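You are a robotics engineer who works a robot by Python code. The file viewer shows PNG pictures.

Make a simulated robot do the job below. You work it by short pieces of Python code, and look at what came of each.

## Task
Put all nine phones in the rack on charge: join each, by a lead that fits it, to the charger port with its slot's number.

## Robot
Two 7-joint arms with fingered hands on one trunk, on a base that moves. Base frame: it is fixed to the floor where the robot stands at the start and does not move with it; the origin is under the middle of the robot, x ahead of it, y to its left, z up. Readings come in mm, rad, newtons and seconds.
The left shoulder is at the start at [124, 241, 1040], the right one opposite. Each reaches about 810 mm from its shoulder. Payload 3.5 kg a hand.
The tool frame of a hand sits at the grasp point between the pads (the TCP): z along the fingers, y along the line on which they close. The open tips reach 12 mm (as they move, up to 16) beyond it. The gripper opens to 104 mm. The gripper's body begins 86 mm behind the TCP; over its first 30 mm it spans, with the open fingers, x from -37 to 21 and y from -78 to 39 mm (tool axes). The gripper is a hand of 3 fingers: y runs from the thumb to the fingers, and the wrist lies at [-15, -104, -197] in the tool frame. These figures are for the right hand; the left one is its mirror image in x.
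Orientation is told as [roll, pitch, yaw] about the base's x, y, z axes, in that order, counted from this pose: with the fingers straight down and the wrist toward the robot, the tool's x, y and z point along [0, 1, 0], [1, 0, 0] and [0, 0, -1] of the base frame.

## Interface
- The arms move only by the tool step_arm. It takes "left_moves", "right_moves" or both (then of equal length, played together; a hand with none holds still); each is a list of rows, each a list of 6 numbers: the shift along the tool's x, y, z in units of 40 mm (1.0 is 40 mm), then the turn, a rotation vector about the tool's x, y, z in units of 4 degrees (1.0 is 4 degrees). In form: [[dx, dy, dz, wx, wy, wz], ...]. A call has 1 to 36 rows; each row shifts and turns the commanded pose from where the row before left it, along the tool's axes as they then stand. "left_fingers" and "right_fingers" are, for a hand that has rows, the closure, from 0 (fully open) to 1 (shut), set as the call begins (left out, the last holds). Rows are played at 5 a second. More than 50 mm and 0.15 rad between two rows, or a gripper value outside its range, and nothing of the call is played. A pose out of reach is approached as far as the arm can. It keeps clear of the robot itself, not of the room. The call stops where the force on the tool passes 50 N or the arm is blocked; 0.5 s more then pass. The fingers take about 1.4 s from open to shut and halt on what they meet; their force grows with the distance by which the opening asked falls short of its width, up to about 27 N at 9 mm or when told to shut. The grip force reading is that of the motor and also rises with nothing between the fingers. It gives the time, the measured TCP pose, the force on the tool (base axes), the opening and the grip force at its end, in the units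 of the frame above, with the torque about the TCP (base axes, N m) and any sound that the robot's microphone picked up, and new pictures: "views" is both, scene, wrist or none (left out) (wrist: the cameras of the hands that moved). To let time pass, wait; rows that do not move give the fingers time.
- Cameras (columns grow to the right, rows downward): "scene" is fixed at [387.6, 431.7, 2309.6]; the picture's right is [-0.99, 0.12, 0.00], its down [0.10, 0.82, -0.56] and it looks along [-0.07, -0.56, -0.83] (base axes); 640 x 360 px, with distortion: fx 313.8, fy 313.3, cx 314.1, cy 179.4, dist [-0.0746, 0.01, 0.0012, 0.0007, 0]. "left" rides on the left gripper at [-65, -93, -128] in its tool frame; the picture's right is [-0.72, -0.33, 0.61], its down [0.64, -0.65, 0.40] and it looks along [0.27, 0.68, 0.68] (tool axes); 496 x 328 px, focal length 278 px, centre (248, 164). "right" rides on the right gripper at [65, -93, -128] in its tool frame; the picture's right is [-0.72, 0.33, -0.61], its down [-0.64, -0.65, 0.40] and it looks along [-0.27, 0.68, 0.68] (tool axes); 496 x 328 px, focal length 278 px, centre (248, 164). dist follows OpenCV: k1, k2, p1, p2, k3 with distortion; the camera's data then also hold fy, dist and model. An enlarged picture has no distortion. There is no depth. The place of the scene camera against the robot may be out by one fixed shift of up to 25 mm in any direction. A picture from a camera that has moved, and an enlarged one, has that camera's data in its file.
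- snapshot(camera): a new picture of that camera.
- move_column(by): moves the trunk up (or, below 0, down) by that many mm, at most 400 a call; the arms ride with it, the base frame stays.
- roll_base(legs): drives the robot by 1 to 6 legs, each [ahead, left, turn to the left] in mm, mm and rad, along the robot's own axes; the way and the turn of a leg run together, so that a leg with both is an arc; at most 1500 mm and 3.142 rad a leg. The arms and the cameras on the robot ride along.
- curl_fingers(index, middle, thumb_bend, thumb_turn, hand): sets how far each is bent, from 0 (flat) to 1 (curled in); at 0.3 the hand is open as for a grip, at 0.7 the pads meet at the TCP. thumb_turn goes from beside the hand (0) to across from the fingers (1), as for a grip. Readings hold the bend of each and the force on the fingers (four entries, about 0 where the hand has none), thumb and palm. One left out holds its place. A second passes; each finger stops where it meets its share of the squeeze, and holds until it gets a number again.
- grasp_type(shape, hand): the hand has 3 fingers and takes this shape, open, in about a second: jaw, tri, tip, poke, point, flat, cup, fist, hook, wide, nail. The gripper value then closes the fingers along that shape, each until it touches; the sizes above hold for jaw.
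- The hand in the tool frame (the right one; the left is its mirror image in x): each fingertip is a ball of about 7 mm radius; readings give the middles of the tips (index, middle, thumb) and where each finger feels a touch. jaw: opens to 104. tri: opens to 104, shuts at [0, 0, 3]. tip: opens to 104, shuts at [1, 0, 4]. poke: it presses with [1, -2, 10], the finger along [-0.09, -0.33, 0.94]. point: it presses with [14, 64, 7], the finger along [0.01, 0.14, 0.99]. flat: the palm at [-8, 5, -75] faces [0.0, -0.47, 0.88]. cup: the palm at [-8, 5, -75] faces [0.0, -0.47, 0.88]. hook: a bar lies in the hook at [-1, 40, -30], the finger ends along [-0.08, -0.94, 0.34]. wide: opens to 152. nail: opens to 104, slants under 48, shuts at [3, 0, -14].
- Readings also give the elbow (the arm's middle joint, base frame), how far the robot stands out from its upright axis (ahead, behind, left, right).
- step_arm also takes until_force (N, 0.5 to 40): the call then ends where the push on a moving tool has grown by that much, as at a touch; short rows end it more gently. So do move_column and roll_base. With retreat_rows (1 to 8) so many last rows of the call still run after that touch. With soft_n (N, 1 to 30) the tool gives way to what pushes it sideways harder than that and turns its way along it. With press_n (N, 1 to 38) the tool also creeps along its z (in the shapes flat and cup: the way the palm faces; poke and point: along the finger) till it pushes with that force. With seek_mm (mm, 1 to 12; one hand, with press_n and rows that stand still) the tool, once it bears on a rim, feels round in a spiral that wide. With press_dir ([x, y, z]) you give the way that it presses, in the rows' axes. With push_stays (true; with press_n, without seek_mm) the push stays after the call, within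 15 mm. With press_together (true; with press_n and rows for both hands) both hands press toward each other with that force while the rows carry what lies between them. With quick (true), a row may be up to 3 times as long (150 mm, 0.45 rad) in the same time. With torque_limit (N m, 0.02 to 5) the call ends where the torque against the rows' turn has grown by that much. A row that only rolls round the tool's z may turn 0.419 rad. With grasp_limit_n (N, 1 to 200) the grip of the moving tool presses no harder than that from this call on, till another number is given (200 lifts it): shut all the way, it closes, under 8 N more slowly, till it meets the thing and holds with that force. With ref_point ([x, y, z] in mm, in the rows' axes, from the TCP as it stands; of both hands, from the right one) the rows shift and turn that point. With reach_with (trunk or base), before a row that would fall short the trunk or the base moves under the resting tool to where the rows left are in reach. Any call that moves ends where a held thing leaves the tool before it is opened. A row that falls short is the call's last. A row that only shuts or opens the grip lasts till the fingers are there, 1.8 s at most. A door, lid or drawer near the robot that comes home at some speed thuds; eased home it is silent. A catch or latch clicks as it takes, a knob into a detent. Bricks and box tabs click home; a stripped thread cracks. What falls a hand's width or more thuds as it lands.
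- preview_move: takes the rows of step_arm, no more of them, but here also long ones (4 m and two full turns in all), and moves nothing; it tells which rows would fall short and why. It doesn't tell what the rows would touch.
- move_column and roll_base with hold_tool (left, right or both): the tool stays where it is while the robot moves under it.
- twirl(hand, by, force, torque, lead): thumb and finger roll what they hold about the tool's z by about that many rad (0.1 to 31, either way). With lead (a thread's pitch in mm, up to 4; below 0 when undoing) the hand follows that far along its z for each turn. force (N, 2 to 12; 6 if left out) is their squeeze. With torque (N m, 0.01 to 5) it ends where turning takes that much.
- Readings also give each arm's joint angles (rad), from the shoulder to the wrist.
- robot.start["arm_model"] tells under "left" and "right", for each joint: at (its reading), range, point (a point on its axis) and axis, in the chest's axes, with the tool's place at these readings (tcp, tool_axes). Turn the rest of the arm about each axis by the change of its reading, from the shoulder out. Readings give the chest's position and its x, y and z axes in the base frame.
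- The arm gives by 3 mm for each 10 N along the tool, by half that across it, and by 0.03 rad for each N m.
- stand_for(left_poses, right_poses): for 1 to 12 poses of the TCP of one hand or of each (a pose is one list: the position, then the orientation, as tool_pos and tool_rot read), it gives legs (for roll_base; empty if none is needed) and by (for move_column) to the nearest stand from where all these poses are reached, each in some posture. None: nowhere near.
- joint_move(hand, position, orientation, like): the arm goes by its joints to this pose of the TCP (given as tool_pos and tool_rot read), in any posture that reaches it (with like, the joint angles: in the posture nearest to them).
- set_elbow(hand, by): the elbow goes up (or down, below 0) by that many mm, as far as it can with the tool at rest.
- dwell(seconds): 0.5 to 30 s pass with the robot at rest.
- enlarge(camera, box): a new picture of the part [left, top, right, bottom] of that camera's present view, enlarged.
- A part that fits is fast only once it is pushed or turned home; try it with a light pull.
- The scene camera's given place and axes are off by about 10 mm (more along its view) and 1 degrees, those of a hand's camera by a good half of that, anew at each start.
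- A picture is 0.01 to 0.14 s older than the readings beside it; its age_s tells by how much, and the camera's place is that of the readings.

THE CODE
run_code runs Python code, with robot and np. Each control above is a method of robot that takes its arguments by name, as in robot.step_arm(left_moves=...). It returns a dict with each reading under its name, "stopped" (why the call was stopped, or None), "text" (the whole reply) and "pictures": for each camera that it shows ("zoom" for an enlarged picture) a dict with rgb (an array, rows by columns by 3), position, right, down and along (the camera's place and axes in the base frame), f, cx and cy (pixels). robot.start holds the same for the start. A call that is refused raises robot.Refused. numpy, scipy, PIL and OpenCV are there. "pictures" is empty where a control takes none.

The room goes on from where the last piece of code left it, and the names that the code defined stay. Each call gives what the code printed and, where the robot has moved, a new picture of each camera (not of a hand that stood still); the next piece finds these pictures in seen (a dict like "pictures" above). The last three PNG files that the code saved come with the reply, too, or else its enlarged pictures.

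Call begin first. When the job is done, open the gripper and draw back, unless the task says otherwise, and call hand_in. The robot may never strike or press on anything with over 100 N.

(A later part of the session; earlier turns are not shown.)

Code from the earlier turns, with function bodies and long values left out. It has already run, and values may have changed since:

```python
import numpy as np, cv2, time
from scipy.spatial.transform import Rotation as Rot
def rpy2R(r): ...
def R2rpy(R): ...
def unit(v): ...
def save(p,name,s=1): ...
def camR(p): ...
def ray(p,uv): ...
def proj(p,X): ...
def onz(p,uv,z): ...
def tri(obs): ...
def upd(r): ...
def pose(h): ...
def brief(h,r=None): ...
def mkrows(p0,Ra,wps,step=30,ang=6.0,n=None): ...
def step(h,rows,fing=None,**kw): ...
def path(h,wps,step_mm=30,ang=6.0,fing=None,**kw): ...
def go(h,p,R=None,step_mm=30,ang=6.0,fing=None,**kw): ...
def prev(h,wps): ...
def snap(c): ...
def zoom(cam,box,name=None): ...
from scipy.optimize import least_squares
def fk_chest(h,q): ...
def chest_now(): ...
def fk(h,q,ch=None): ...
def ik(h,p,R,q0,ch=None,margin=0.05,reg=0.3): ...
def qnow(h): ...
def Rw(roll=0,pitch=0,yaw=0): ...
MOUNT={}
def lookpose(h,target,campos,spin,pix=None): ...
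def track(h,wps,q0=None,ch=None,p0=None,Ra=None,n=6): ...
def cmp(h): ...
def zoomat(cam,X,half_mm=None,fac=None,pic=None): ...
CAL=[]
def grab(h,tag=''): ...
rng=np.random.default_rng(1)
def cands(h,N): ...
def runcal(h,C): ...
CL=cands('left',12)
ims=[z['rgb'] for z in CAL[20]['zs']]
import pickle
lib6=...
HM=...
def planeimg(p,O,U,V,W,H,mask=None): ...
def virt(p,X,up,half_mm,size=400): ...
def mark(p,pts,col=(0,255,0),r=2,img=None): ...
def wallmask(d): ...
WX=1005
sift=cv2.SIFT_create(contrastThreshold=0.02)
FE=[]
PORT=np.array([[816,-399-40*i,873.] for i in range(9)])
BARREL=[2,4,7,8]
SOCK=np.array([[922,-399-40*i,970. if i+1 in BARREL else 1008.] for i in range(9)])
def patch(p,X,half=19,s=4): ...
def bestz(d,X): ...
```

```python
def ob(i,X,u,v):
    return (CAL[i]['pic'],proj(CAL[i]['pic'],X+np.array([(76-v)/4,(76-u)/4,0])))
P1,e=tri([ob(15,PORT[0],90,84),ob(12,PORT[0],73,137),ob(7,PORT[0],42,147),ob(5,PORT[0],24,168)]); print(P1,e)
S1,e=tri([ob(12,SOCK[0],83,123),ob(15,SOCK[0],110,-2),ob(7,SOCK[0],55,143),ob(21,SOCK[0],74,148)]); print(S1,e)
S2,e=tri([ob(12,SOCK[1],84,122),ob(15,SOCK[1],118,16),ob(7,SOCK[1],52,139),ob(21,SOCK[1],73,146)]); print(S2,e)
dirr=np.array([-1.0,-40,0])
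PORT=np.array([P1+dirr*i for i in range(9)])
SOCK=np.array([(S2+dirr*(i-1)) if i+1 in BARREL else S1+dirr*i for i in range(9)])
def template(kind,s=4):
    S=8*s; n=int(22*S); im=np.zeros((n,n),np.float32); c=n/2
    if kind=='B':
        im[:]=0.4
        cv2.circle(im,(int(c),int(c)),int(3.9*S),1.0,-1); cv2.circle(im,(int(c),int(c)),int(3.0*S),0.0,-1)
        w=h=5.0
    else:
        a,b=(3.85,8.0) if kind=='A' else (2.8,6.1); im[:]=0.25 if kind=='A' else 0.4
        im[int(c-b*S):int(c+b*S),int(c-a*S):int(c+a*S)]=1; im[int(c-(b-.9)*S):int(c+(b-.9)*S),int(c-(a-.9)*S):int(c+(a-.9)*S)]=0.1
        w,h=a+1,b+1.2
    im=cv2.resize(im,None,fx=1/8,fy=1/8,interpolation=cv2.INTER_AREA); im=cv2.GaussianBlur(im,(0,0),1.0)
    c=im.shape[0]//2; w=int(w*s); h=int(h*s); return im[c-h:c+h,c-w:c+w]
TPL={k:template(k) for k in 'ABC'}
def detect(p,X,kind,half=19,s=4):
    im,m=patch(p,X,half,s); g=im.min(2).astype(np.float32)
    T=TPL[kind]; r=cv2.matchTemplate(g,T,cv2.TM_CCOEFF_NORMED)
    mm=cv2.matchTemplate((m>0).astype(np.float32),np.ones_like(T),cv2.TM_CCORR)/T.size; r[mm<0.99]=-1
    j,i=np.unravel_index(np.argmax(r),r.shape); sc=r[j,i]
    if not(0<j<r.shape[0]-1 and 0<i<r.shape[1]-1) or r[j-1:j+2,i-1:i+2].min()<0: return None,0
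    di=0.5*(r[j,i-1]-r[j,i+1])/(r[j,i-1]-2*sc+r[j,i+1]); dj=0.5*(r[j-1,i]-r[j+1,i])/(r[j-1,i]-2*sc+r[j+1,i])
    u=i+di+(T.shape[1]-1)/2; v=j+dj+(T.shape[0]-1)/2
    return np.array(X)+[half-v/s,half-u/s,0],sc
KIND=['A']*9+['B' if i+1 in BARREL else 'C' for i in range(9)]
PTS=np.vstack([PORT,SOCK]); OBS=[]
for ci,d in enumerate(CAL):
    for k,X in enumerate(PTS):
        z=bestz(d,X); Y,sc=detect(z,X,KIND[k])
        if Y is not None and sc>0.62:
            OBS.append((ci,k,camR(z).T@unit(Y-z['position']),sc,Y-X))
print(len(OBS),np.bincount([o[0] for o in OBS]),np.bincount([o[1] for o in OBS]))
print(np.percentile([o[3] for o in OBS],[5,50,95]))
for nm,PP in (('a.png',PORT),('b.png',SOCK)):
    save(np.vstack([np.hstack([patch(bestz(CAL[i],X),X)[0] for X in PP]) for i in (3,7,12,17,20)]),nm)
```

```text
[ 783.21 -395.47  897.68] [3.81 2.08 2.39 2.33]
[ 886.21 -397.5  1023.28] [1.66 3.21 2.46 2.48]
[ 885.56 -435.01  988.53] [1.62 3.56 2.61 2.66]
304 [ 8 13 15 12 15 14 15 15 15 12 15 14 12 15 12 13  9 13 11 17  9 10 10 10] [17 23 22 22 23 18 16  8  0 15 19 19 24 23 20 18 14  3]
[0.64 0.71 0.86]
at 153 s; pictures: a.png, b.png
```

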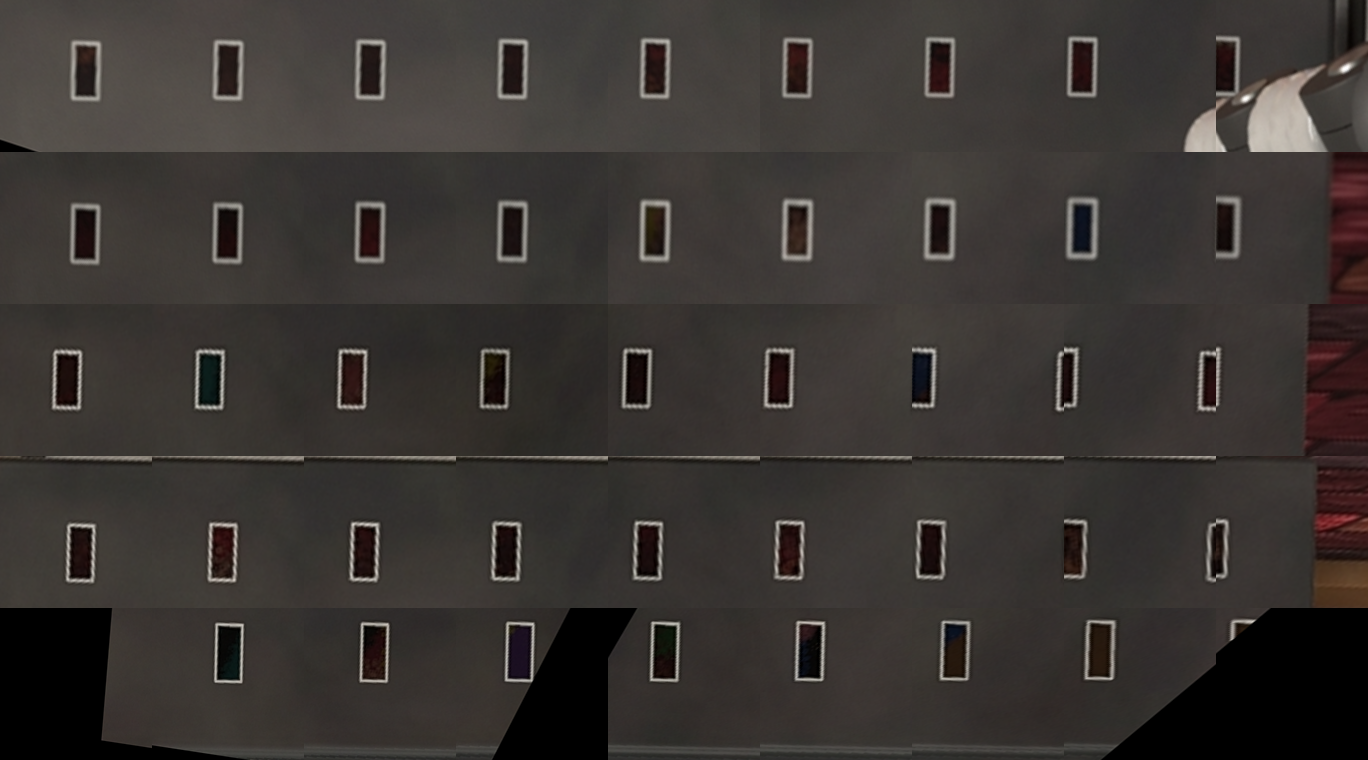

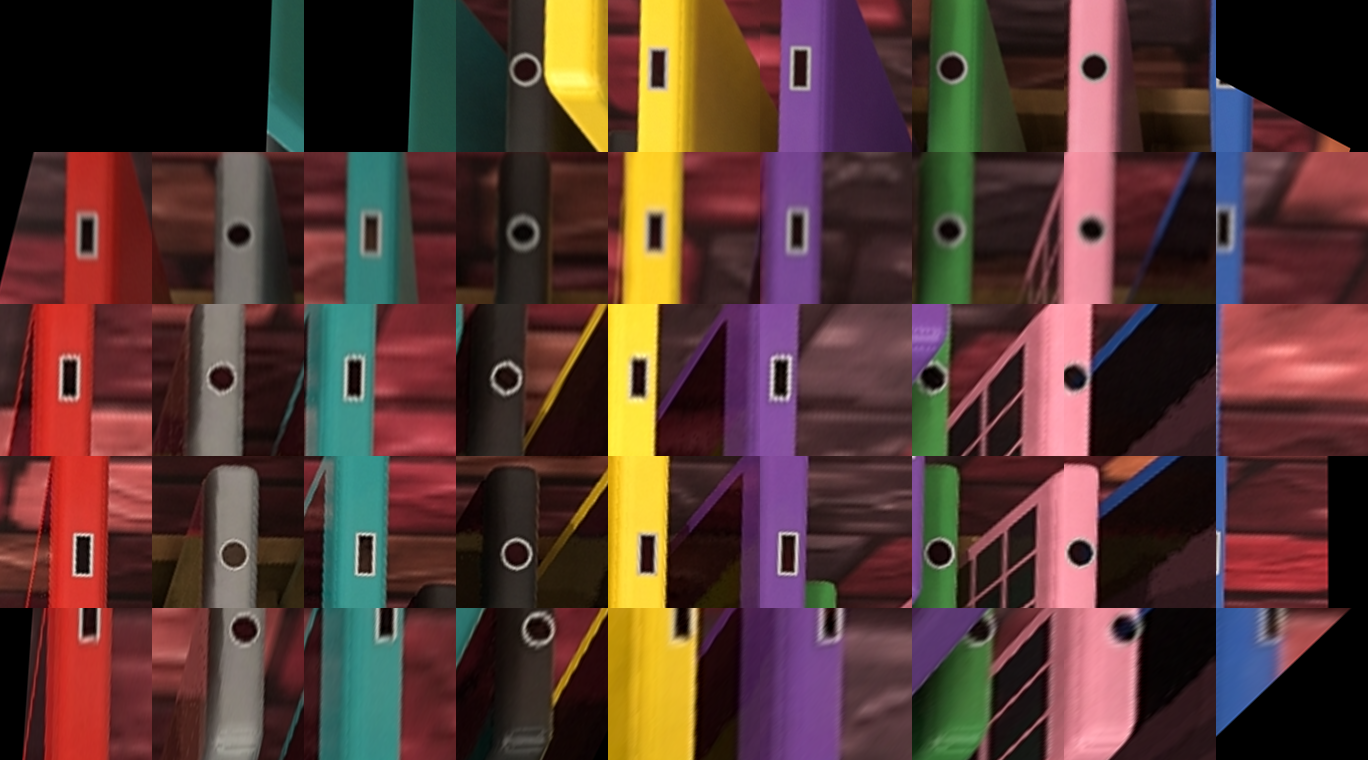

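```python
from scipy.sparse import lil_matrix
def template(kind,s=4):
    S=8*s; n=int(22*S); im=np.zeros((n,n),np.float32); c=n/2
    if kind=='B':
        im[:]=0.4
        cv2.circle(im,(int(c),int(c)),int(3.8*S),1.0,-1); cv2.circle(im,(int(c),int(c)),int(3.0*S),0.0,-1); w=h=5.0
    else:
        a,b=(3.6,7.35) if kind=='A' else (2.5,5.45); im[:]=0.25 if kind=='A' else 0.4
        im[int(c-b*S):int(c+b*S),int(c-a*S):int(c+a*S)]=1; im[int(c-(b-.85)*S):int(c+(b-.85)*S),int(c-(a-.85)*S):int(c+(a-.85)*S)]=0.1
        w,h=a+1,b+1.2
    im=cv2.resize(im,None,fx=1/8,fy=1/8,interpolation=cv2.INTER_AREA); im=cv2.GaussianBlur(im,(0,0),1.0)
    c=im.shape[0]//2; w=int(w*s); h=int(h*s); return im[c-h:c+h,c-w:c+w]
TPL={k:template(k) for k in 'ABC'}
dirr=np.array([-0.7,-37.6,0])
PTS=np.vstack([[P1+dirr*i for i in range(9)],[(S2+dirr*(i-1)) if i+1 in BARREL else S1+dirr*i for i in range(9)]])
NOM={'left':(np.array([-65.3,-92.5,-128.6]),),'right':(np.array([65.3,-92.5,-128.6]),)}
for h in ['left','right']:
    ds=[d for d in CAL if d['h']==h]
    NOM[h]=(np.mean([d['R'].T@(d['pic']['position']-d['t']) for d in ds],0),Rot.from_matrix([d['R'].T@camR(d['pic']) for d in ds]).mean().as_matrix())
    print(h,NOM[h][0],np.round(NOM[h][1],4).tolist())
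def withpose(p,c,R):
    q=dict(p); q['position']=np.array(c); q['right'],q['down'],q['along']=R[:,0],R[:,1],R[:,2]; return q
CP=[(np.array(d['pic']['position']),camR(d['pic'])) for d in CAL]
def getobs(thr=0.7,half=19):
    O=[]
    for ci,d in enumerate(CAL):
        for k,X in enumerate(PTS):
            z=withpose(bestz(d,X),*CP[ci]); Y,sc=detect(z,X,KIND[k],half)
            if Y is not None and sc>thr: O.append((ci,k,camR(z).T@unit(Y-z['position']),sc))
    return O
# wall matches
WM=[]
for i in range(24):
    for j in range(i+1,24):
        if len(FE[i][0])<10 or len(FE[j][0])<10: continue
        ms=cv2.BFMatcher().knnMatch(FE[i][1],FE[j][1],k=2)
        ms=[m for m,n in ms if m.distance<0.7*n.distance and np.linalg.norm(FE[i][0][m.queryIdx]-FE[j][0][m.trainIdx])<60]
        if len(ms)<12: continue
        a=np.array([FE[i][0][m.queryIdx] for m in ms]); b=np.array([FE[j][0][m.trainIdx] for m in ms])
        H,inl=cv2.findHomography(a,b,cv2.RANSAC,1.0); idx=np.where(inl[:,0])[0]
        if len(idx)<10: continue
        for k in rng.permutation(idx)[:25]:
            f=lambda c,u: CP[c][1].T@unit(np.array([WX,-u[0],1350-u[1]])-CP[c][0])
            WM.append((i,j,f(i,a[k]),f(j,b[k])))
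print(len(WM))
def BA(O):
    n=len(CAL); oc=np.array([o[0] for o in O]); ok_=np.array([o[1] for o in O]); od=np.array([o[2] for o in O])
    wi=np.array([w[0] for w in WM]); wj=np.array([w[1] for w in WM]); wa=np.array([w[2] for w in WM]); wb=np.array([w[3] for w in WM])
    c0=np.array([d['pic']['position'] for d in CAL]); Rc0=np.array([camR(d['pic']) for d in CAL]); hi=np.array([0 if d['h']=='left' else 1 for d in CAL])
    c1=np.array([d['t']+d['R']@NOM[d['h']][0] for d in CAL]); Rc1=np.array([d['R']@NOM[d['h']][1] for d in CAL])
    def unp(x):
        v=x[:6*n].reshape(n,6); P=x[6*n:6*n+54].reshape(18,3); m=x[6*n+54:6*n+66].reshape(2,6)
        return c0+v[:,:3],Rc0@Rot.from_rotvec(v[:,3:]/1000).as_matrix(),P,m,x[-3:]
    def pri(x):
        c,R,P,m,w=unp(x); dR=Rot.from_rotvec(m[hi,3:]/1000).as_matrix(); Rn=R@dR.transpose(0,2,1); cn=c-np.einsum('nij,nj->ni',Rn,m[hi,:3])
        return cn-c0,Rot.from_matrix(Rc0.transpose(0,2,1)@Rn).as_rotvec()*1000,cn-c1,Rot.from_matrix(Rc1.transpose(0,2,1)@Rn).as_rotvec()*1000
    def f(x):
        c,R,P,m,w=unp(x)
        v=np.einsum('nji,nj->ni',R[oc],P[ok_]-c[oc]); v/=np.linalg.norm(v,axis=1)[:,None]
        r1=(v-od)/0.0004
        da=np.einsum('nij,nj->ni',R[wi],wa); nn=np.array([1,w[1]/1000,w[2]/1000]); t=((np.array([w[0],-500,1100])-c[wi])@nn)/(da@nn); X=c[wi]+da*t[:,None]
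        v=np.einsum('nji,nj->ni',R[wj],X-c[wj]); v/=np.linalg.norm(v,axis=1)[:,None]; r2=(v-wb)/0.0015
        a,b,cc,dd=pri(x)
        return np.r_[r1.ravel(),r2.ravel(),a.ravel()/0.7,b.ravel()/2,cc.ravel()/0.9,dd.ravel()/2.5,m[:,:3].ravel()/5,m[:,3:].ravel()/10,(P-PTS).ravel()/100]
    x0=np.r_[np.zeros(6*n),PTS.ravel(),np.zeros(12),WX-30,0,0]
    s=least_squares(f,x0,loss='soft_l1',f_scale=2,max_nfev=40,x_scale='jac')
    c,R,P,m,w=unp(s.x); r=f(s.x)
    print('rms sock',np.sqrt(np.median(r[:3*len(O)]**2)),'wall',np.sqrt(np.median(r[3*len(O):3*len(O)+3*len(WM)]**2)),'wallplane',w)
    print('mount',m); print([np.std(a,0) for a in pri(s.x)])
    cov=np.linalg.inv(s.jac.T@s.jac); sd=np.sqrt(np.diag(cov)); print('sd mount',sd[6*n+54:6*n+66],'sd pt',sd[6*n:6*n+3])
    return list(zip(c,R)),P,m,pri(s.x)
t0=time.time(); O=getobs(); print(len(O)); CP,PTS,MC,PR=BA(O); print(time.time()-t0)
print(PTS)
```

```text
left [ -65.54  -92.4  -129.03] [[-0.7192, 0.6409, 0.2682], [-0.3268, -0.6527, 0.6835], [0.6131, 0.404, 0.6789]]
right [  65.04  -92.48 -128.47] [[-0.7192, -0.6407, -0.2688], [0.3266, -0.6532, 0.6832], [-0.6133, 0.4036, 0.679]]
2511
374
rms sock 0.0823296538766783 wall 0.1418033036263052 wallplane [962.27 -21.53   0.33]
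mount [[ 2.81 -2.44 -4.29 -2.71  3.93 -2.34]
 [ 3.67  0.27 -2.88 -1.05 -0.55  0.25]]
[array([0.58, 0.47, 0.48]), array([0.94, 0.78, 0.97]), array([0.59, 0.69, 0.55]), array([1.  , 0.99, 1.09])]
sd mount [0.47 0.35 1.03 0.84 0.71 1.1  0.48 0.38 0.99 0.85 0.82 1.12] sd pt [0.47 0.51 0.46]
31.395405530929565
[[ 781.48 -398.34  897.3 ]
 [ 780.67 -436.32  897.3 ]
 [ 779.86 -474.3   897.29]
 [ 779.05 -512.27  897.28]
 [ 778.23 -550.25  897.28]
 [ 777.42 -588.23  897.27]
 [ 776.61 -626.21  897.26]
 [ 775.79 -664.19  897.26]
 [ 774.98 -702.16  897.26]
 [ 886.44 -400.63 1023.26]
 [ 885.69 -438.6   988.24]
 [ 884.78 -476.58 1023.27]
 [ 884.   -514.54  988.28]
 [ 883.15 -552.55 1023.27]
 [ 882.33 -590.54 1023.26]
 [ 881.56 -628.48  988.27]
 [ 880.76 -666.42  988.24]
 [ 879.86 -704.46 1023.28]]
at 153 s; pictures: none, as the robot has not moved
```

```python
PORT=PTS[:9].copy(); SOCK=PTS[9:].copy()
UY=-unit(PORT[8]-PORT[0]); UY[2]=0; UX=np.array([UY[1],-UY[0],0]); YAW0=np.degrees(np.arctan2(UX[1],UX[0])); print(UX,UY,YAW0)
for h,m in zip(['left','right'],MC):
    MOUNT[h]=(NOM[h][0]+NOM[h][1]@m[:3],NOM[h][1]@Rot.from_rotvec(m[3:]/1000).as_matrix())
print(MOUNT)
lib7=r'''
def fuse(h,p):
    # tool pose from the camera's given place and the tool reading
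    t,R=pose(h); Rc=camR(p)@NOM[h][1].T
    Rf=Rc@Rot.from_rotvec(0.45*Rot.from_matrix(Rc.T@R).as_rotvec()).as_matrix()
    tc=np.array(p['position'])-Rf@NOM[h][0]
    return 0.5*(tc+t),Rf
def fix(h,p,tR=None):
    t,R=tR or fuse(h,p); q=withpose(p,t+R@MOUNT[h][0],R@MOUNT[h][1]); q['tool']=(t,R); q['h']=h; return q
def shot(h,settle=True):
    if settle: upd(robot.dwell(seconds=0.5))
    return fix(h,snap(h))
def zat(pc,X,half_mm=None,fac=None):
    z=zoomat(pc['h'],X,half_mm,fac,pic=pc); q=withpose(z,pc['position'],camR(pc)); q['tool']=pc['tool']; q['h']=pc['h']; return q
def top(p,X,hx,hy=None,s=4,mask=None):
    hy=hy or hx
    return planeimg(p,np.array(X,float)+[hx,hy,0],(0,-1/s,0),(-1/s,0,0),int(2*hy*s),int(2*hx*s),mask)
'''
open('lib7.py','w').write(lib7); exec(lib7)
pickle.dump((PTS,MC,NOM,MOUNT,CP),open('calres.pkl','wb'))
def handmask(h):
    m=np.full((328,496),255,np.uint8); cv2.fillPoly(m,[HM[h].astype(np.int32)],0); return m
V=[withpose(d['pic'],*CP[i]) for i,d in enumerate(CAL)]
for zt in range(850,874,2):
    ims=[top(V[i],(700,-400,zt),50,70,2,handmask(CAL[i]['h'])) for i in (2,4,6,12,13,18,17,23)]
    G=[cv2.GaussianBlur(im[...,0].astype(float)-im[...,1],(0,0),1) for im,m in ims]; sc=[]
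    for a in range(len(G)):
        for b in range(a):
            m=(ims[a][1]>0)&(ims[b][1]>0)
            if m.sum()>3000: sc.append(np.corrcoef(G[a][m],G[b][m])[0,1])
    print(zt,np.round(np.mean(sc),3))
pr=shot('right')
save(np.vstack([top(pr,(600,-600,860),300,250,1.5)[0][:600],top(V[18],(600,-600,860),300,250,1.5)[0][300:]]),'a.png')
```

```text
[ 1.   -0.02  0.  ] [0.02 1.   0.  ] -1.225662179980157
{'left': (array([ -70.28,  -94.65, -131.21]), array([[-0.72,  0.64,  0.27],
       [-0.33, -0.66,  0.68],
       [ 0.61,  0.4 ,  0.68]])), 'right': (array([  63.  ,  -93.42, -132.56]), array([[-0.72, -0.64, -0.27],
       [ 0.33, -0.65,  0.68],
       [-0.61,  0.4 ,  0.68]]))}
850 0.406
852 0.446
854 0.494
856 0.553
858 0.622
860 0.699
862 0.778
864 0.852
866 0.912
868 0.952
870 0.965
872 0.943
at 156 s; pictures: scene, a.png
```

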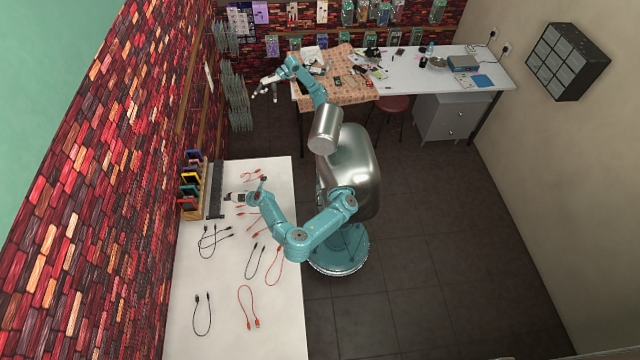

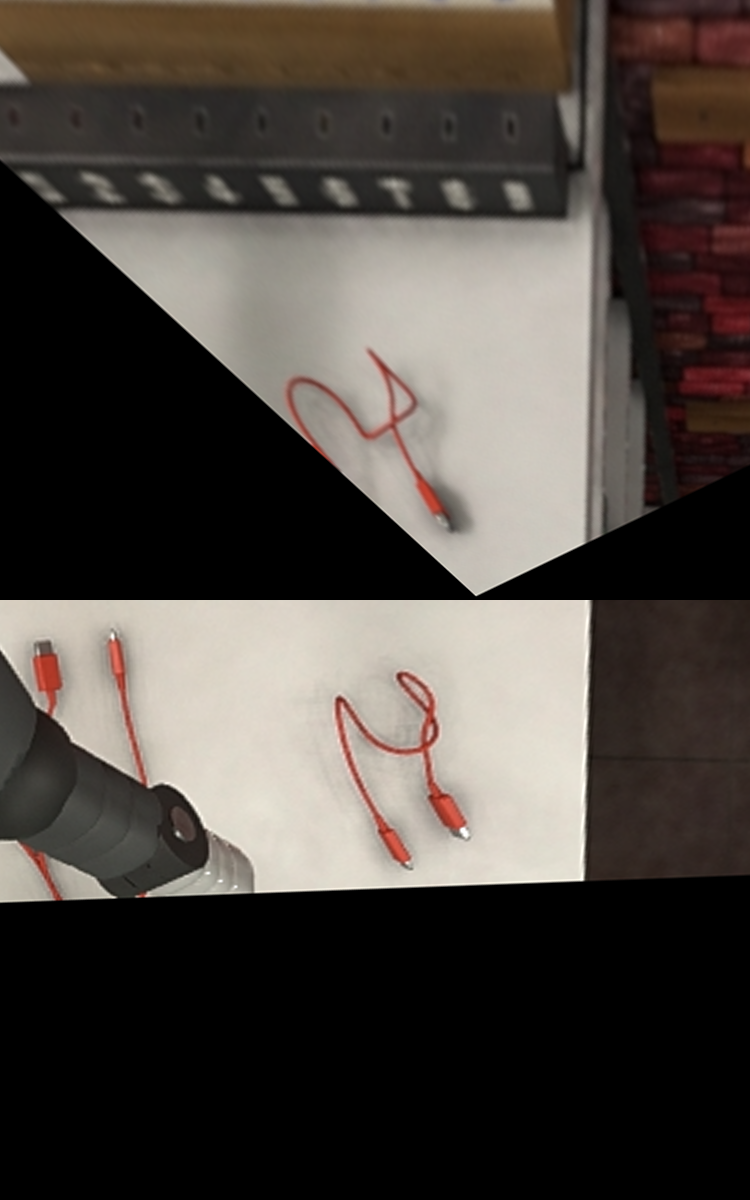

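```python
TZ=866.0
lib8=r'''
def rk(X):
    X=np.array(X,float); d=X-PORT[0]; return np.stack([d@UX,d@UY,X[...,2]],-1)
def wk(u,v,z): 
    P=PORT[0]+u*UX+v*UY; P[2]=z; return P
def boxd(P,lo,hi):
    lo=np.array(lo,float); hi=np.array(hi,float); d=np.maximum(lo-P,P-hi)
    return np.linalg.norm(np.maximum(d,0),axis=-1)+np.minimum(d.max(-1),0)
def envd(P):
    Q=rk(P); ds=[183-Q[:,0], boxd(Q,(-420,-348,0),(185,900,TZ)), boxd(Q,(-25,-330,TZ),(25,26,897.3)), boxd(Q,(52,-335,TZ),(155,30,937))]
    for i in range(9):
        w=23 if i+1 in BARREL else 36
        ds.append(boxd(Q,(105-w,-38*i-7,TZ),(105+w,-38*i+7,SOCK[i][2])))
    ds.append(boxd(Q,(160,-1500,1080),(185,-330,1180))); ds.append(boxd(Q,(0,-1500,1050),(185,-450,1200)))
    return np.min(ds,0)
def handpts(h,opening=100):
    s=1 if h=='right' else -1; o=opening/2+7
    P=[(0,o,3,8),(0,-o,3,8),(0,o+10,-15,9),(0,-o-10,-15,10),(0,max(o+8,38),-35,10),(0,-max(o+10,38),-45,13),(-s*14,max(o+8,38),-35,10),
       (0,30,-70,15),(-s*15,30,-70,15),(0,-45,-80,22),(-s*8,10,-100,30),(-s*8,-40,-110,32),(-s*10,-60,-150,40),(-s*15,-104,-197,48),(s*68,-98,-138,28),(s*45,-115,-165,22)]
    return np.array(P,float)
def clear(h,p,R,q=None,opening=100,skip=0):
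    H=handpts(h,opening)[skip:]; P=H[:,:3]@R.T+p; rad=H[:,3]
    if q is not None:
        pts=fk(h,q)[2]; A=np.array([pts[3]+(pts[5]-pts[3])*a for a in np.linspace(0,1,6)]+[pts[1]+(pts[3]-pts[1])*a for a in (0.5,0.75)])
        P=np.vstack([P,A]); rad=np.r_[rad,[58]*8]
    return (envd(P)-rad).min()
def pathclear(h,wps,opening=100,skip=0,n=6):
    p0,Ra=pose(h); q=qnow(h); worst=0; cl=1e9
    for p1,R1 in wps:
        rv=Rot.from_matrix(Ra.T@R1).as_rotvec()
        for i in range(1,n+1):
            p=p0+(np.array(p1)-p0)*i/n; R=Ra@Rot.from_rotvec(rv*i/n).as_matrix()
            q,e=ik(h,p,R,q); worst=max(worst,e); cl=min(cl,clear(h,p,R,q,opening,skip))
        p0=np.array(p1,float); Ra=R1
    return worst,cl,q
def findlook(h,X,dirs,dist=260,minclear=45,pix=None):
    best=None; p0,Ra=pose(h)
    for d in dirs:
        for spin in range(-90,91,30):
            p,R=lookpose(h,X,np.array(X)+unit(d)*dist,spin,pix)
            if clear(h,p,R)<minclear: continue
            e,cl,q=pathclear(h,[(p,R)],n=4)
            if e>2 or cl<min(minclear,clear(h,p0,Ra))-3: continue
            c=np.linalg.norm(q-qnow(h))
            if best is None or c<best[0]: best=(c,p,R,cl)
    return best
def look(h,X,dirs,dist=260,minclear=45,pix=None):
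    b=findlook(h,X,dirs,dist,minclear,pix)
    if b is None: print('no look pose'); return None
    r=go(h,b[1],b[2]); return shot(h)
'''
open('lib8.py','w').write(lib8); exec(lib8)
SV=[]
for X in [(600,-400,TZ),(780,-250,TZ),(520,-130,TZ)]:
    pc=look('left',X,[(-0.3,0.2,1),(-0.5,0.3,1)],330); brief('left')
    z=zat(pc,X,fac=1.5); SV.append((pc,z))
save(np.vstack([np.hstack([a['rgb'],b['rgb']]) for a,b in SV]),'a.png')
acc=np.zeros((900,1200,3),np.uint8)
for pc,z in SV:
    im,m=top(pc,(640,-300,TZ+2),300,400,1.5,handmask('left')); acc[m>0]=im[m>0]
save(acc,'b.png')
```

```text
left t 160.5 pos [ 498.7 -267.1  987.5] rpy [-16.6  15.   19.4] F [-0.5  0.1 -0.3] w 103.8 gf 0.0 stop None
left t 166.1 pos [ 620.4 -195.3  977.9] rpy [-26.2  43.3  68.2] F [0.1 0.5 0.4] w 103.8 gf 0.0 stop None
left t 171.5 pos [ 398.3  -38.4 1001.7] rpy [-13.1  31.9  48.3] F [0.4 0.  0.3] w 103.8 gf 0.1 stop None
at 172 s; pictures: scene, left, a.png, b.png
```

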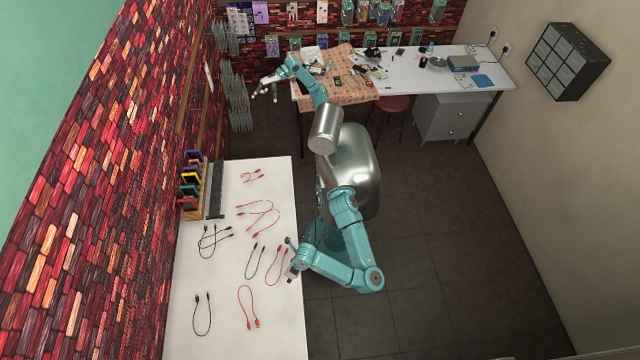

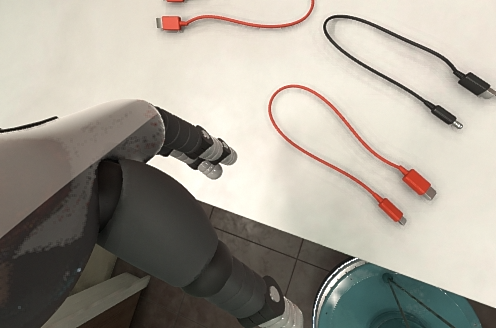

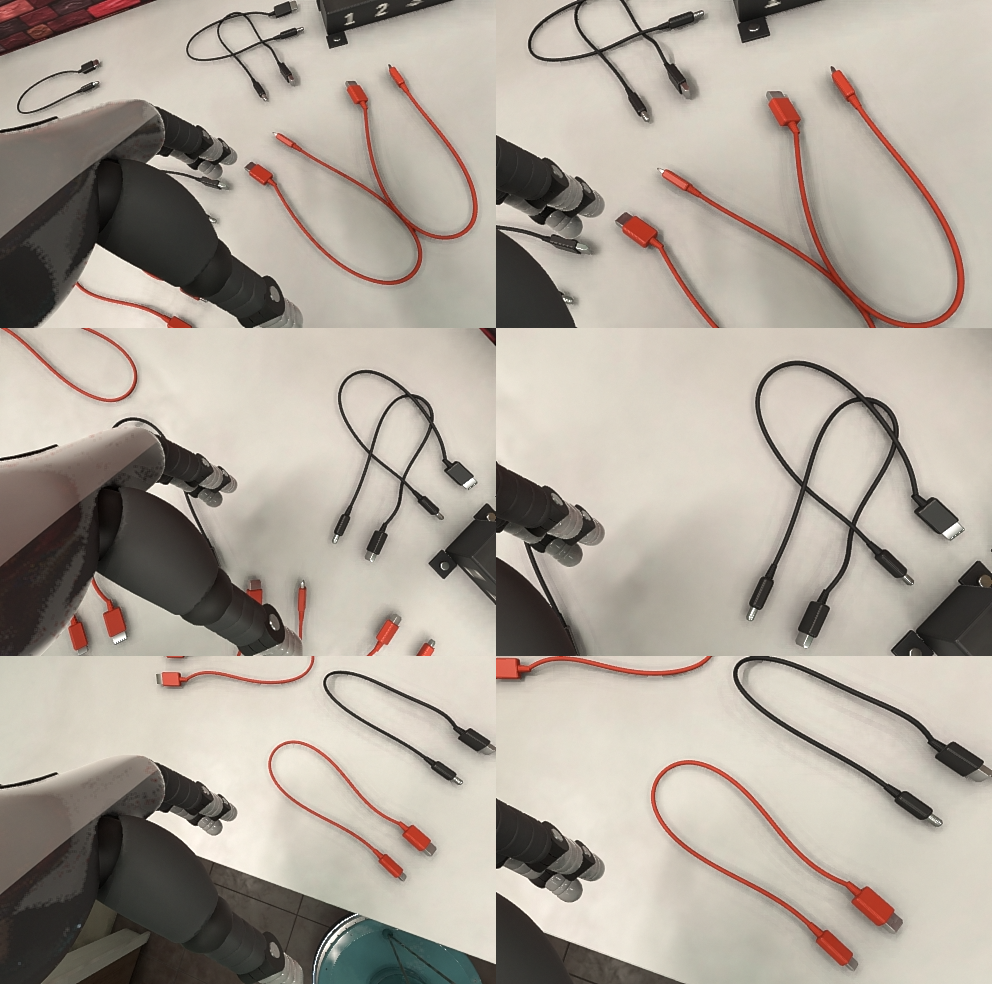

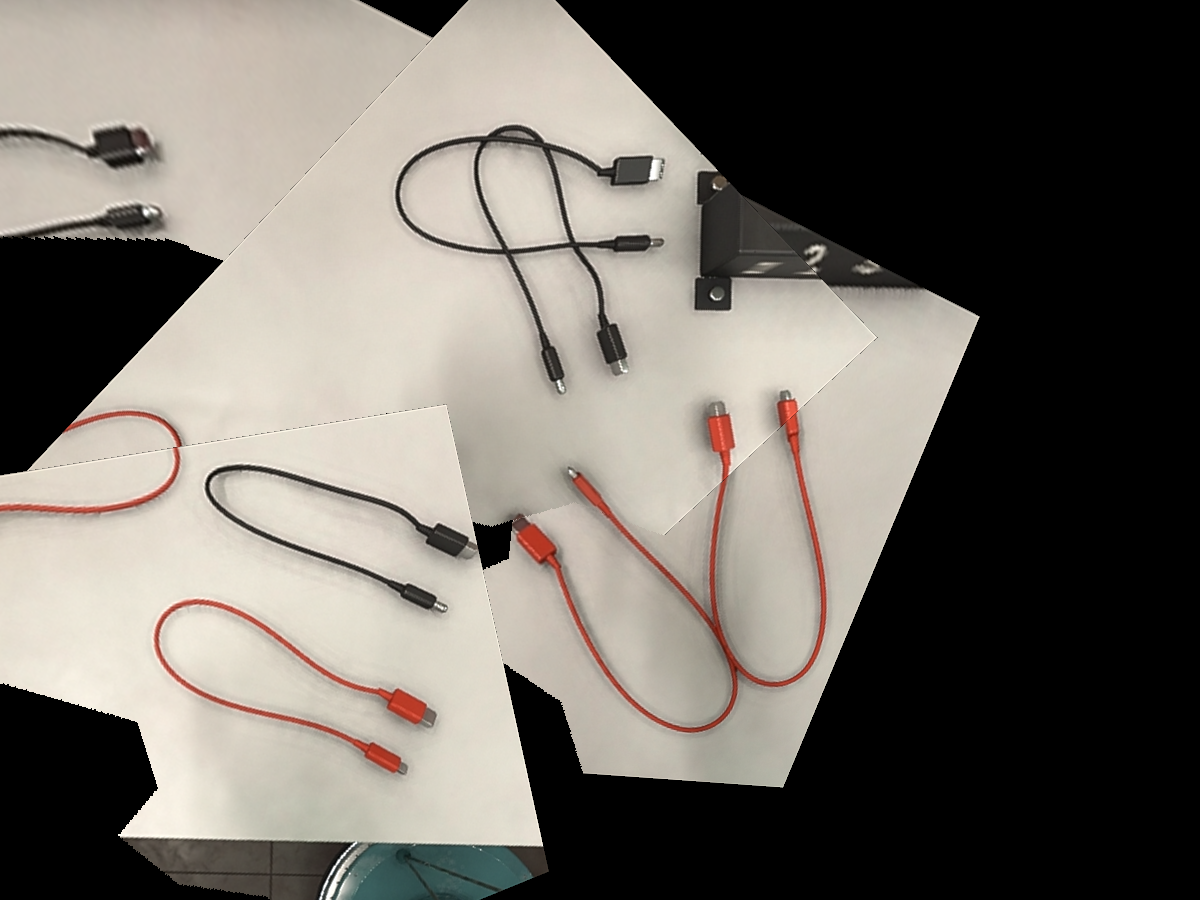

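```python
def m2w(u,v): return np.array([940-v/1.5,100-u/1.5,TZ+4])
A7,C7,A6,B6=m2w(410,708),m2w(385,757),m2w(449,541),m2w(420,598)
pc=SV[2][0]
def grid(im,s,step=5):
    im=im.copy(); H,W=im.shape[:2]
    for x in np.arange(W/2%(step*s),W,step*s):
        for y in np.arange(H/2%(step*s),H,step*s): cv2.circle(im,(int(x),int(y)),1,(0,160,255),-1)
    return im
Z1=[zat(pc,X,fac=6) for X in (A7,C7,A6,B6)]
pc2=look('left',(A7+C7)/2,[(-0.6,-0.1,0.7),(-0.6,0.3,0.7),(-0.6,0.6,0.7)],300); brief('left')
Z2=[zat(pc2,X,fac=6) for X in (A7,C7,A6,B6)]
save(np.vstack([np.hstack([a['rgb'],b['rgb']]) for a,b in zip(Z1,Z2)]),'a.png')
save(np.vstack([np.hstack([grid(top(z,X,22,22,8)[0],8) for z,X in zip(Z,(A7,C7,A6,B6))]) for Z in (Z1,Z2)]),'b.png')
print(pc['position'],pc2['position'])
```

```text
left t 180.0 pos [409.3  -3.  930.5] rpy [-20.5  -9.1 -10.7] F [ 0.6  0.3 -0.1] w 103.8 gf 0.1 stop None
[ 423.3   -67.61 1174.25] [ 291.81   -0.76 1061.94]
at 181 s; pictures: scene, left, a.png, b.png
```

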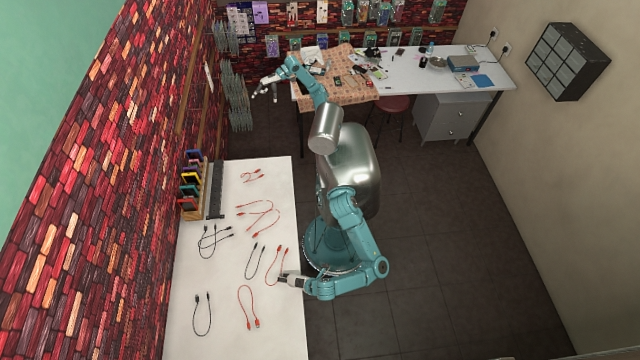

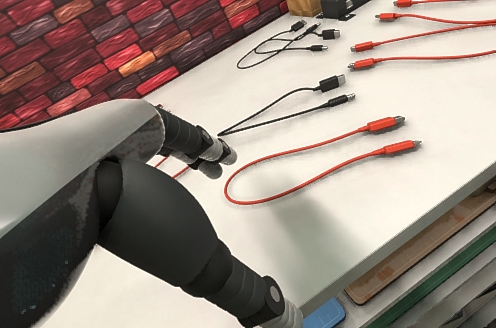

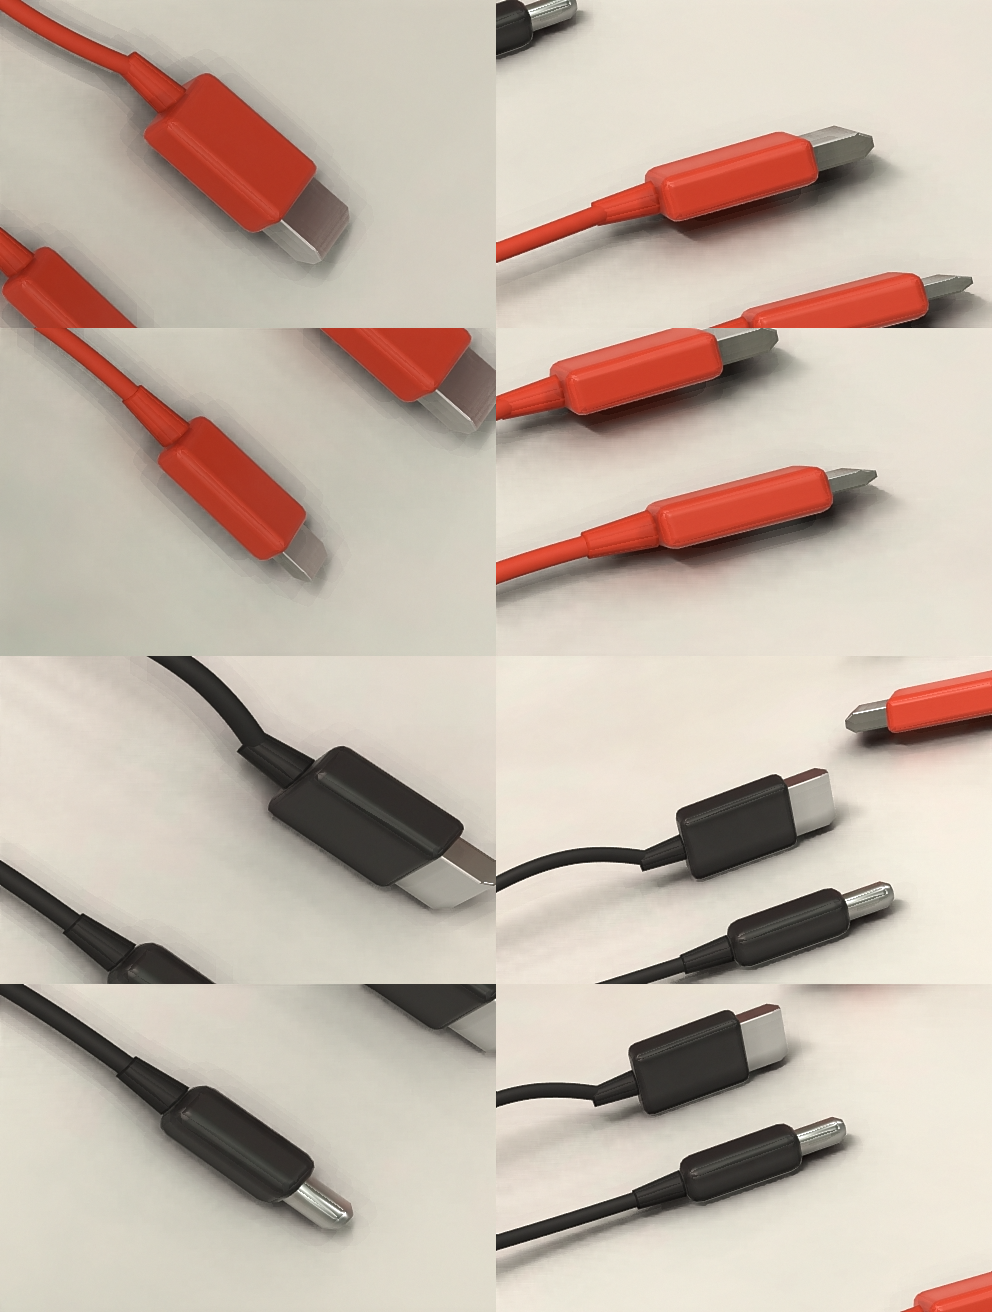

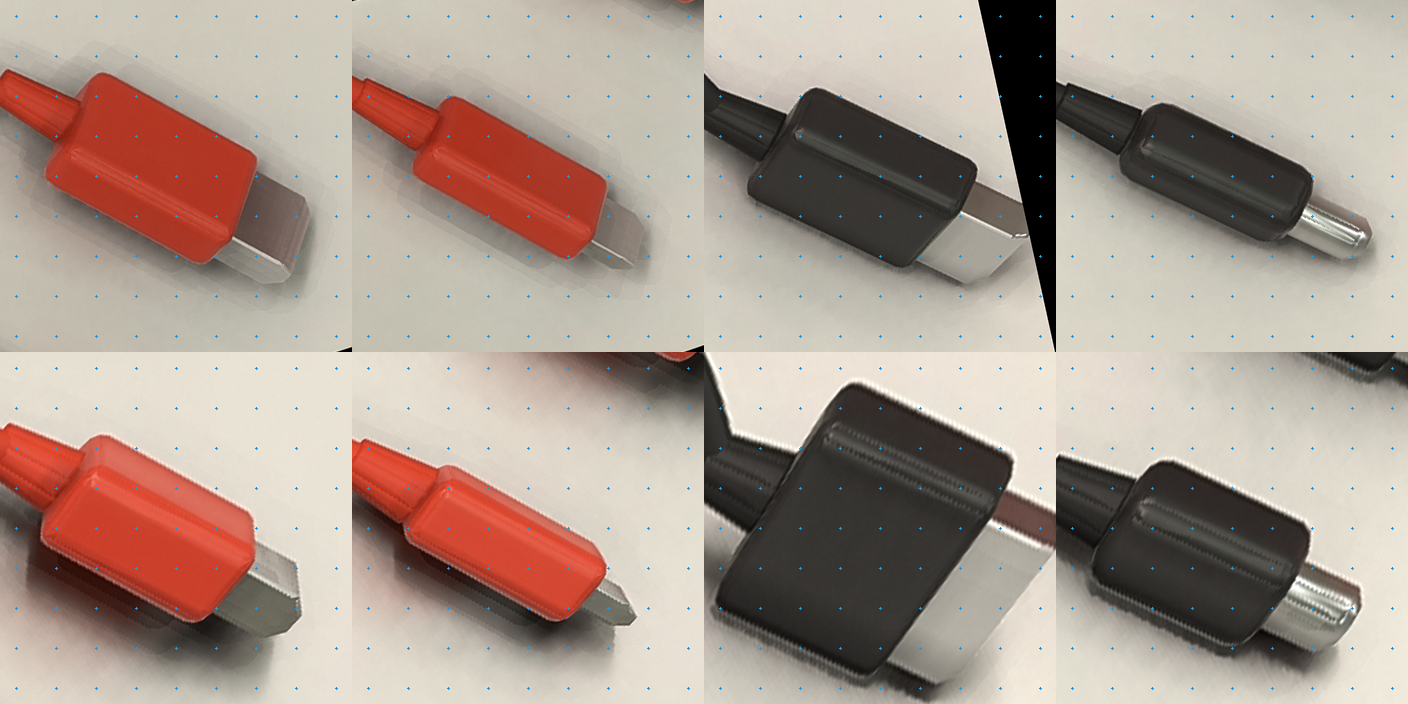

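```python
lib9=r'''
from scipy.optimize import minimize
from scipy.ndimage import map_coordinates
DIM={'A':[22,16,8,1.5],'C':[22,11,6.5,1.5],'B':[20,9,9,2.5]}
MET={'A':(10,12,4.5),'C':(7,8.3,2.6),'B':(9,5.5,5.5)}
_k=np.arange(40)+0.5; _ph=np.arccos(_k/40); _th=(_k*0.618034%1)*np.pi/2
OCT=np.vstack([np.c_[np.cos(_ph),np.sin(_ph)*np.cos(_th),np.sin(_ph)*np.sin(_th)][::3],np.eye(3),(1-np.eye(3))/2**.5])
SG=np.array([[a,b,c] for a in(-1,1) for b in(-1,1) for c in(-1,1)],float)
def bodypts(dim):
    h=np.array(dim[:3])/2-dim[3]; return (SG[:,None,:]*(h+dim[3]*OCT)[None]).reshape(-1,3)
def metpts(k):
    L,W,T=MET[k]; a0=DIM[k][0]/2; ch=1.0 if k!='C' else 0.8
    if k=='B': ring=np.array([[np.cos(a),np.sin(a)] for a in np.arange(16)*np.pi/8]); 
    else: ring=np.array([[1,1],[1,-1],[-1,-1],[-1,1.]])
    return np.vstack([np.c_[np.full(len(ring),a),ring*[w/2,t/2]] for a,w,t in ((a0,W,T),(a0+L-1.6,W,T),(a0+L,W-2*ch,T-2*ch))])
def relpts(k):
    ring=np.array([[np.cos(a),np.sin(a)] for a in np.arange(12)*np.pi/6]); a0=-DIM[k][0]/2
    return np.vstack([np.c_[np.full(12,a),ring*r] for a,r in ((a0,2.8),(a0-10,2.0))])
def tipof(k,c,R): return c+R[:,0]*(DIM[k][0]/2+MET[k][0])
def llmap(p,col):
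    im=cv2.GaussianBlur(np.asarray(p['rgb']).astype(np.float32),(0,0),0.7); r,g,b=im[...,0],im[...,1],im[...,2]
    if col=='r': return np.clip(((r-g)/(r+25)-0.40)/0.12,-1,1)*np.where(r>90,1,np.where((r-g)/(r+25)>0.4,0.2,1))
    v=im.max(2); sat=(v-im.min(2))/(v+30)
    return np.minimum(np.clip((105-v)/30,-1,1),np.clip((0.3-sat)/0.08,-1,1))
class PV:
    def __init__(s,p,col,occ=None,tool=None):
        s.p=p; s.L=llmap(p,col).astype(float)
        if occ is not None: s.L[occ>0]=np.where(s.L[occ>0]>0,s.L[occ>0] if col=='r' else 0,0)
        s.C=np.c_[np.zeros(len(s.L)),np.cumsum(s.L,1)]
        s.o=np.array(p['position'],float); s.R=camR(p)
        if tool is not None: t,R=tool; s.o=R.T@(s.o-t); s.R=R.T@s.R
        s.f,s.cx,s.cy=p['f'],p['cx'],p['cy']
    def pj(s,X):
        c=(X-s.o)@s.R; return np.stack([s.cx+s.f*c[...,0]/c[...,2],s.cy+s.f*c[...,1]/c[...,2]],-1)
    def hull(s,X,off=(0,0)):
        uv=s.pj(X); d=((X.mean(0)-s.o)@s.R)[2]; uv=uv+np.array(off)*s.f/d
        return uv[cv2.convexHull(uv.astype(np.float32),returnPoints=False)[:,0]],d
    def score(s,X,off=(0,0)):
        H,d=s.hull(X,off); H2=np.roll(H,-1,0); n=np.maximum(1,(np.abs(H2-H).max(1)/1.5).astype(int))
        i=np.repeat(np.arange(len(H)),n); a=(np.arange(n.sum())-np.repeat(np.cumsum(n)-n,n)+0.5)/n[i]
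        P=H[i]+(H2-H)[i]*a[:,None]; dy=(H2-H)[i,1]/n[i]
        v=map_coordinates(s.C,[P[:,1]-0.5,P[:,0]],order=1,mode='nearest')
        return (v*dy).sum()*(d/s.f)**2
    def draw(s,k,c,R,off=(0,0)):
        im=np.ascontiguousarray(np.asarray(s.p['rgb']).astype(np.uint8)).copy()
        for P,col in ((bodypts(DIM[k]),(0,255,0)),(metpts(k),(0,120,255)),(relpts(k),(255,255,0))):
            H,_=s.hull(P@R.T+c,off); cv2.polylines(im,[np.round((H-0.5)*16).astype(np.int32)],True,col,1,cv2.LINE_AA,4)
        return im
def plugR(head,pitch=0,roll=0): return Rot.from_euler('ZYX',[head,pitch,roll],degrees=True).as_matrix()
def hpr(R): return Rot.from_matrix(R).as_euler('ZYX',degrees=True)
def fitplug(k,views,c0,Rs,fitdim=False,offw=1.0,prior=None):
    nv=len(views); res=[]
    def unp(x,Ri):
        dim=list(np.array(DIM[k])+x[-4:]) if fitdim else DIM[k]
        return c0+Ri@x[:3],Ri@Rot.from_rotvec(x[3:6]/8).as_matrix(),x[6:6+2*nv].reshape(nv,2),dim
    B0=bodypts(DIM[k])
    def f(x,Ri):
        c,R,off,dim=unp(x,Ri); X=(bodypts(dim) if fitdim else B0)@R.T+c
        return -sum(v.score(X,o) for v,o in zip(views,off))+offw*(off**2).sum()*4+(prior(c,R) if prior else 0)
    for Ri in Rs:
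        x=np.zeros(6+2*nv+(4 if fitdim else 0))
        for eps in (0.3,0.05):
            def g(x,Ri):
                G=np.zeros(len(x))
                for i in range(len(x)):
                    e=np.zeros(len(x)); e[i]=eps; G[i]=(f(x+e,Ri)-f(x-e,Ri))/(2*eps)
                return G
            x=minimize(f,x,args=(Ri,),jac=g,method='L-BFGS-B',bounds=[(-15,15)]*len(x),options=dict(maxiter=40 if not fitdim else 80)).x
        res.append((f(x,Ri),)+unp(x,Ri))
    res.sort(key=lambda r:r[0]); return res
'''
open('lib9.py','w').write(lib9); exec(lib9)
ims=[]; t0=time.time()
for i,(k,col,X,hd) in enumerate([('A','r',A7,-118),('C','r',C7,-118),('A','k',A6,-113),('B','k',B6,-115)]):
    vs=[PV(Z1[i],col),PV(Z2[i],col)]
    res=fitplug(k,vs,X+[0,0,2],[plugR(hd,0,r) for r in (-30,30,90)],fitdim=True)
    for s,c,R,off,dim in res: print(k,round(s,1),c,hpr(R),off.ravel(),np.array(dim))
    s,c,R,off,dim=res[0]; ims.append(np.hstack([v.draw(k,c,R,o) for v,o in zip(vs,off)]))
print(time.time()-t0); save(np.vstack(ims),'a.png')
```

```text
A -646.0 [ 470.35 -171.47  866.36] [-118.27    0.22  -31.36] [-0.43  0.51 -0.16 -0.87] [24.71 16.34  8.44  2.72]
A -645.9 [ 470.3  -171.45  866.43] [-118.27    0.25   58.23] [-0.42  0.48 -0.17 -0.85] [24.71  8.48 16.31  2.67]
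A -640.9 [ 470.45 -171.03  866.5 ] [-118.59   -0.25  -14.54] [-0.45  0.4  -0.03 -0.87] [26.98 16.13  7.43  4.86]
C -506.1 [ 437.73 -152.86  865.37] [-119.13   -0.03  -44.89] [-0.42  0.5  -0.23 -0.67] [32.15 14.72  7.08  3.81]
C -506.1 [ 437.78 -152.37  865.65] [-119.09    0.08   45.23] [-0.33  0.4  -0.11 -0.59] [32.18  6.91 13.29  2.71]
C -506.0 [ 437.92 -152.39  865.41] [-119.18   -0.27   46.97] [-0.41  0.44 -0.12 -0.72] [32.36  6.82 12.94  2.57]
A -853.5 [ 580.48 -197.78  867.42] [-114.97    1.     88.42] [-0.38  0.34 -0.07 -0.77] [24.42 16.83  7.89  2.39]
A -847.6 [ 581.16 -197.97  866.71] [-114.29    1.18   34.77] [-0.39  0.38 -0.12 -1.02] [24.63 13.78 13.84  2.38]
A -845.5 [ 581.65 -198.13  866.22] [-113.11    2.43  -51.61] [-0.51  0.44 -0.24 -1.07] [23.82 15.72 12.86  1.28]
B -589.4 [ 546.92 -176.32  863.09] [-116.01   -0.88  -21.24] [-0.39  0.49 -0.17 -0.77] [34.52  8.29 10.87  4.48]
B -589.3 [ 546.64 -176.25  863.38] [-116.15   -1.06   28.01] [-0.33  0.33 -0.16 -0.68] [33.98  9.89 10.22  3.97]
B -588.5 [ 546.89 -176.29  862.99] [-116.73   -1.94  107.22] [-0.3   0.41 -0.19 -0.82] [34.22 10.78  9.73  4.36]
46.77689218521118
at 181 s; pictures: a.png
```

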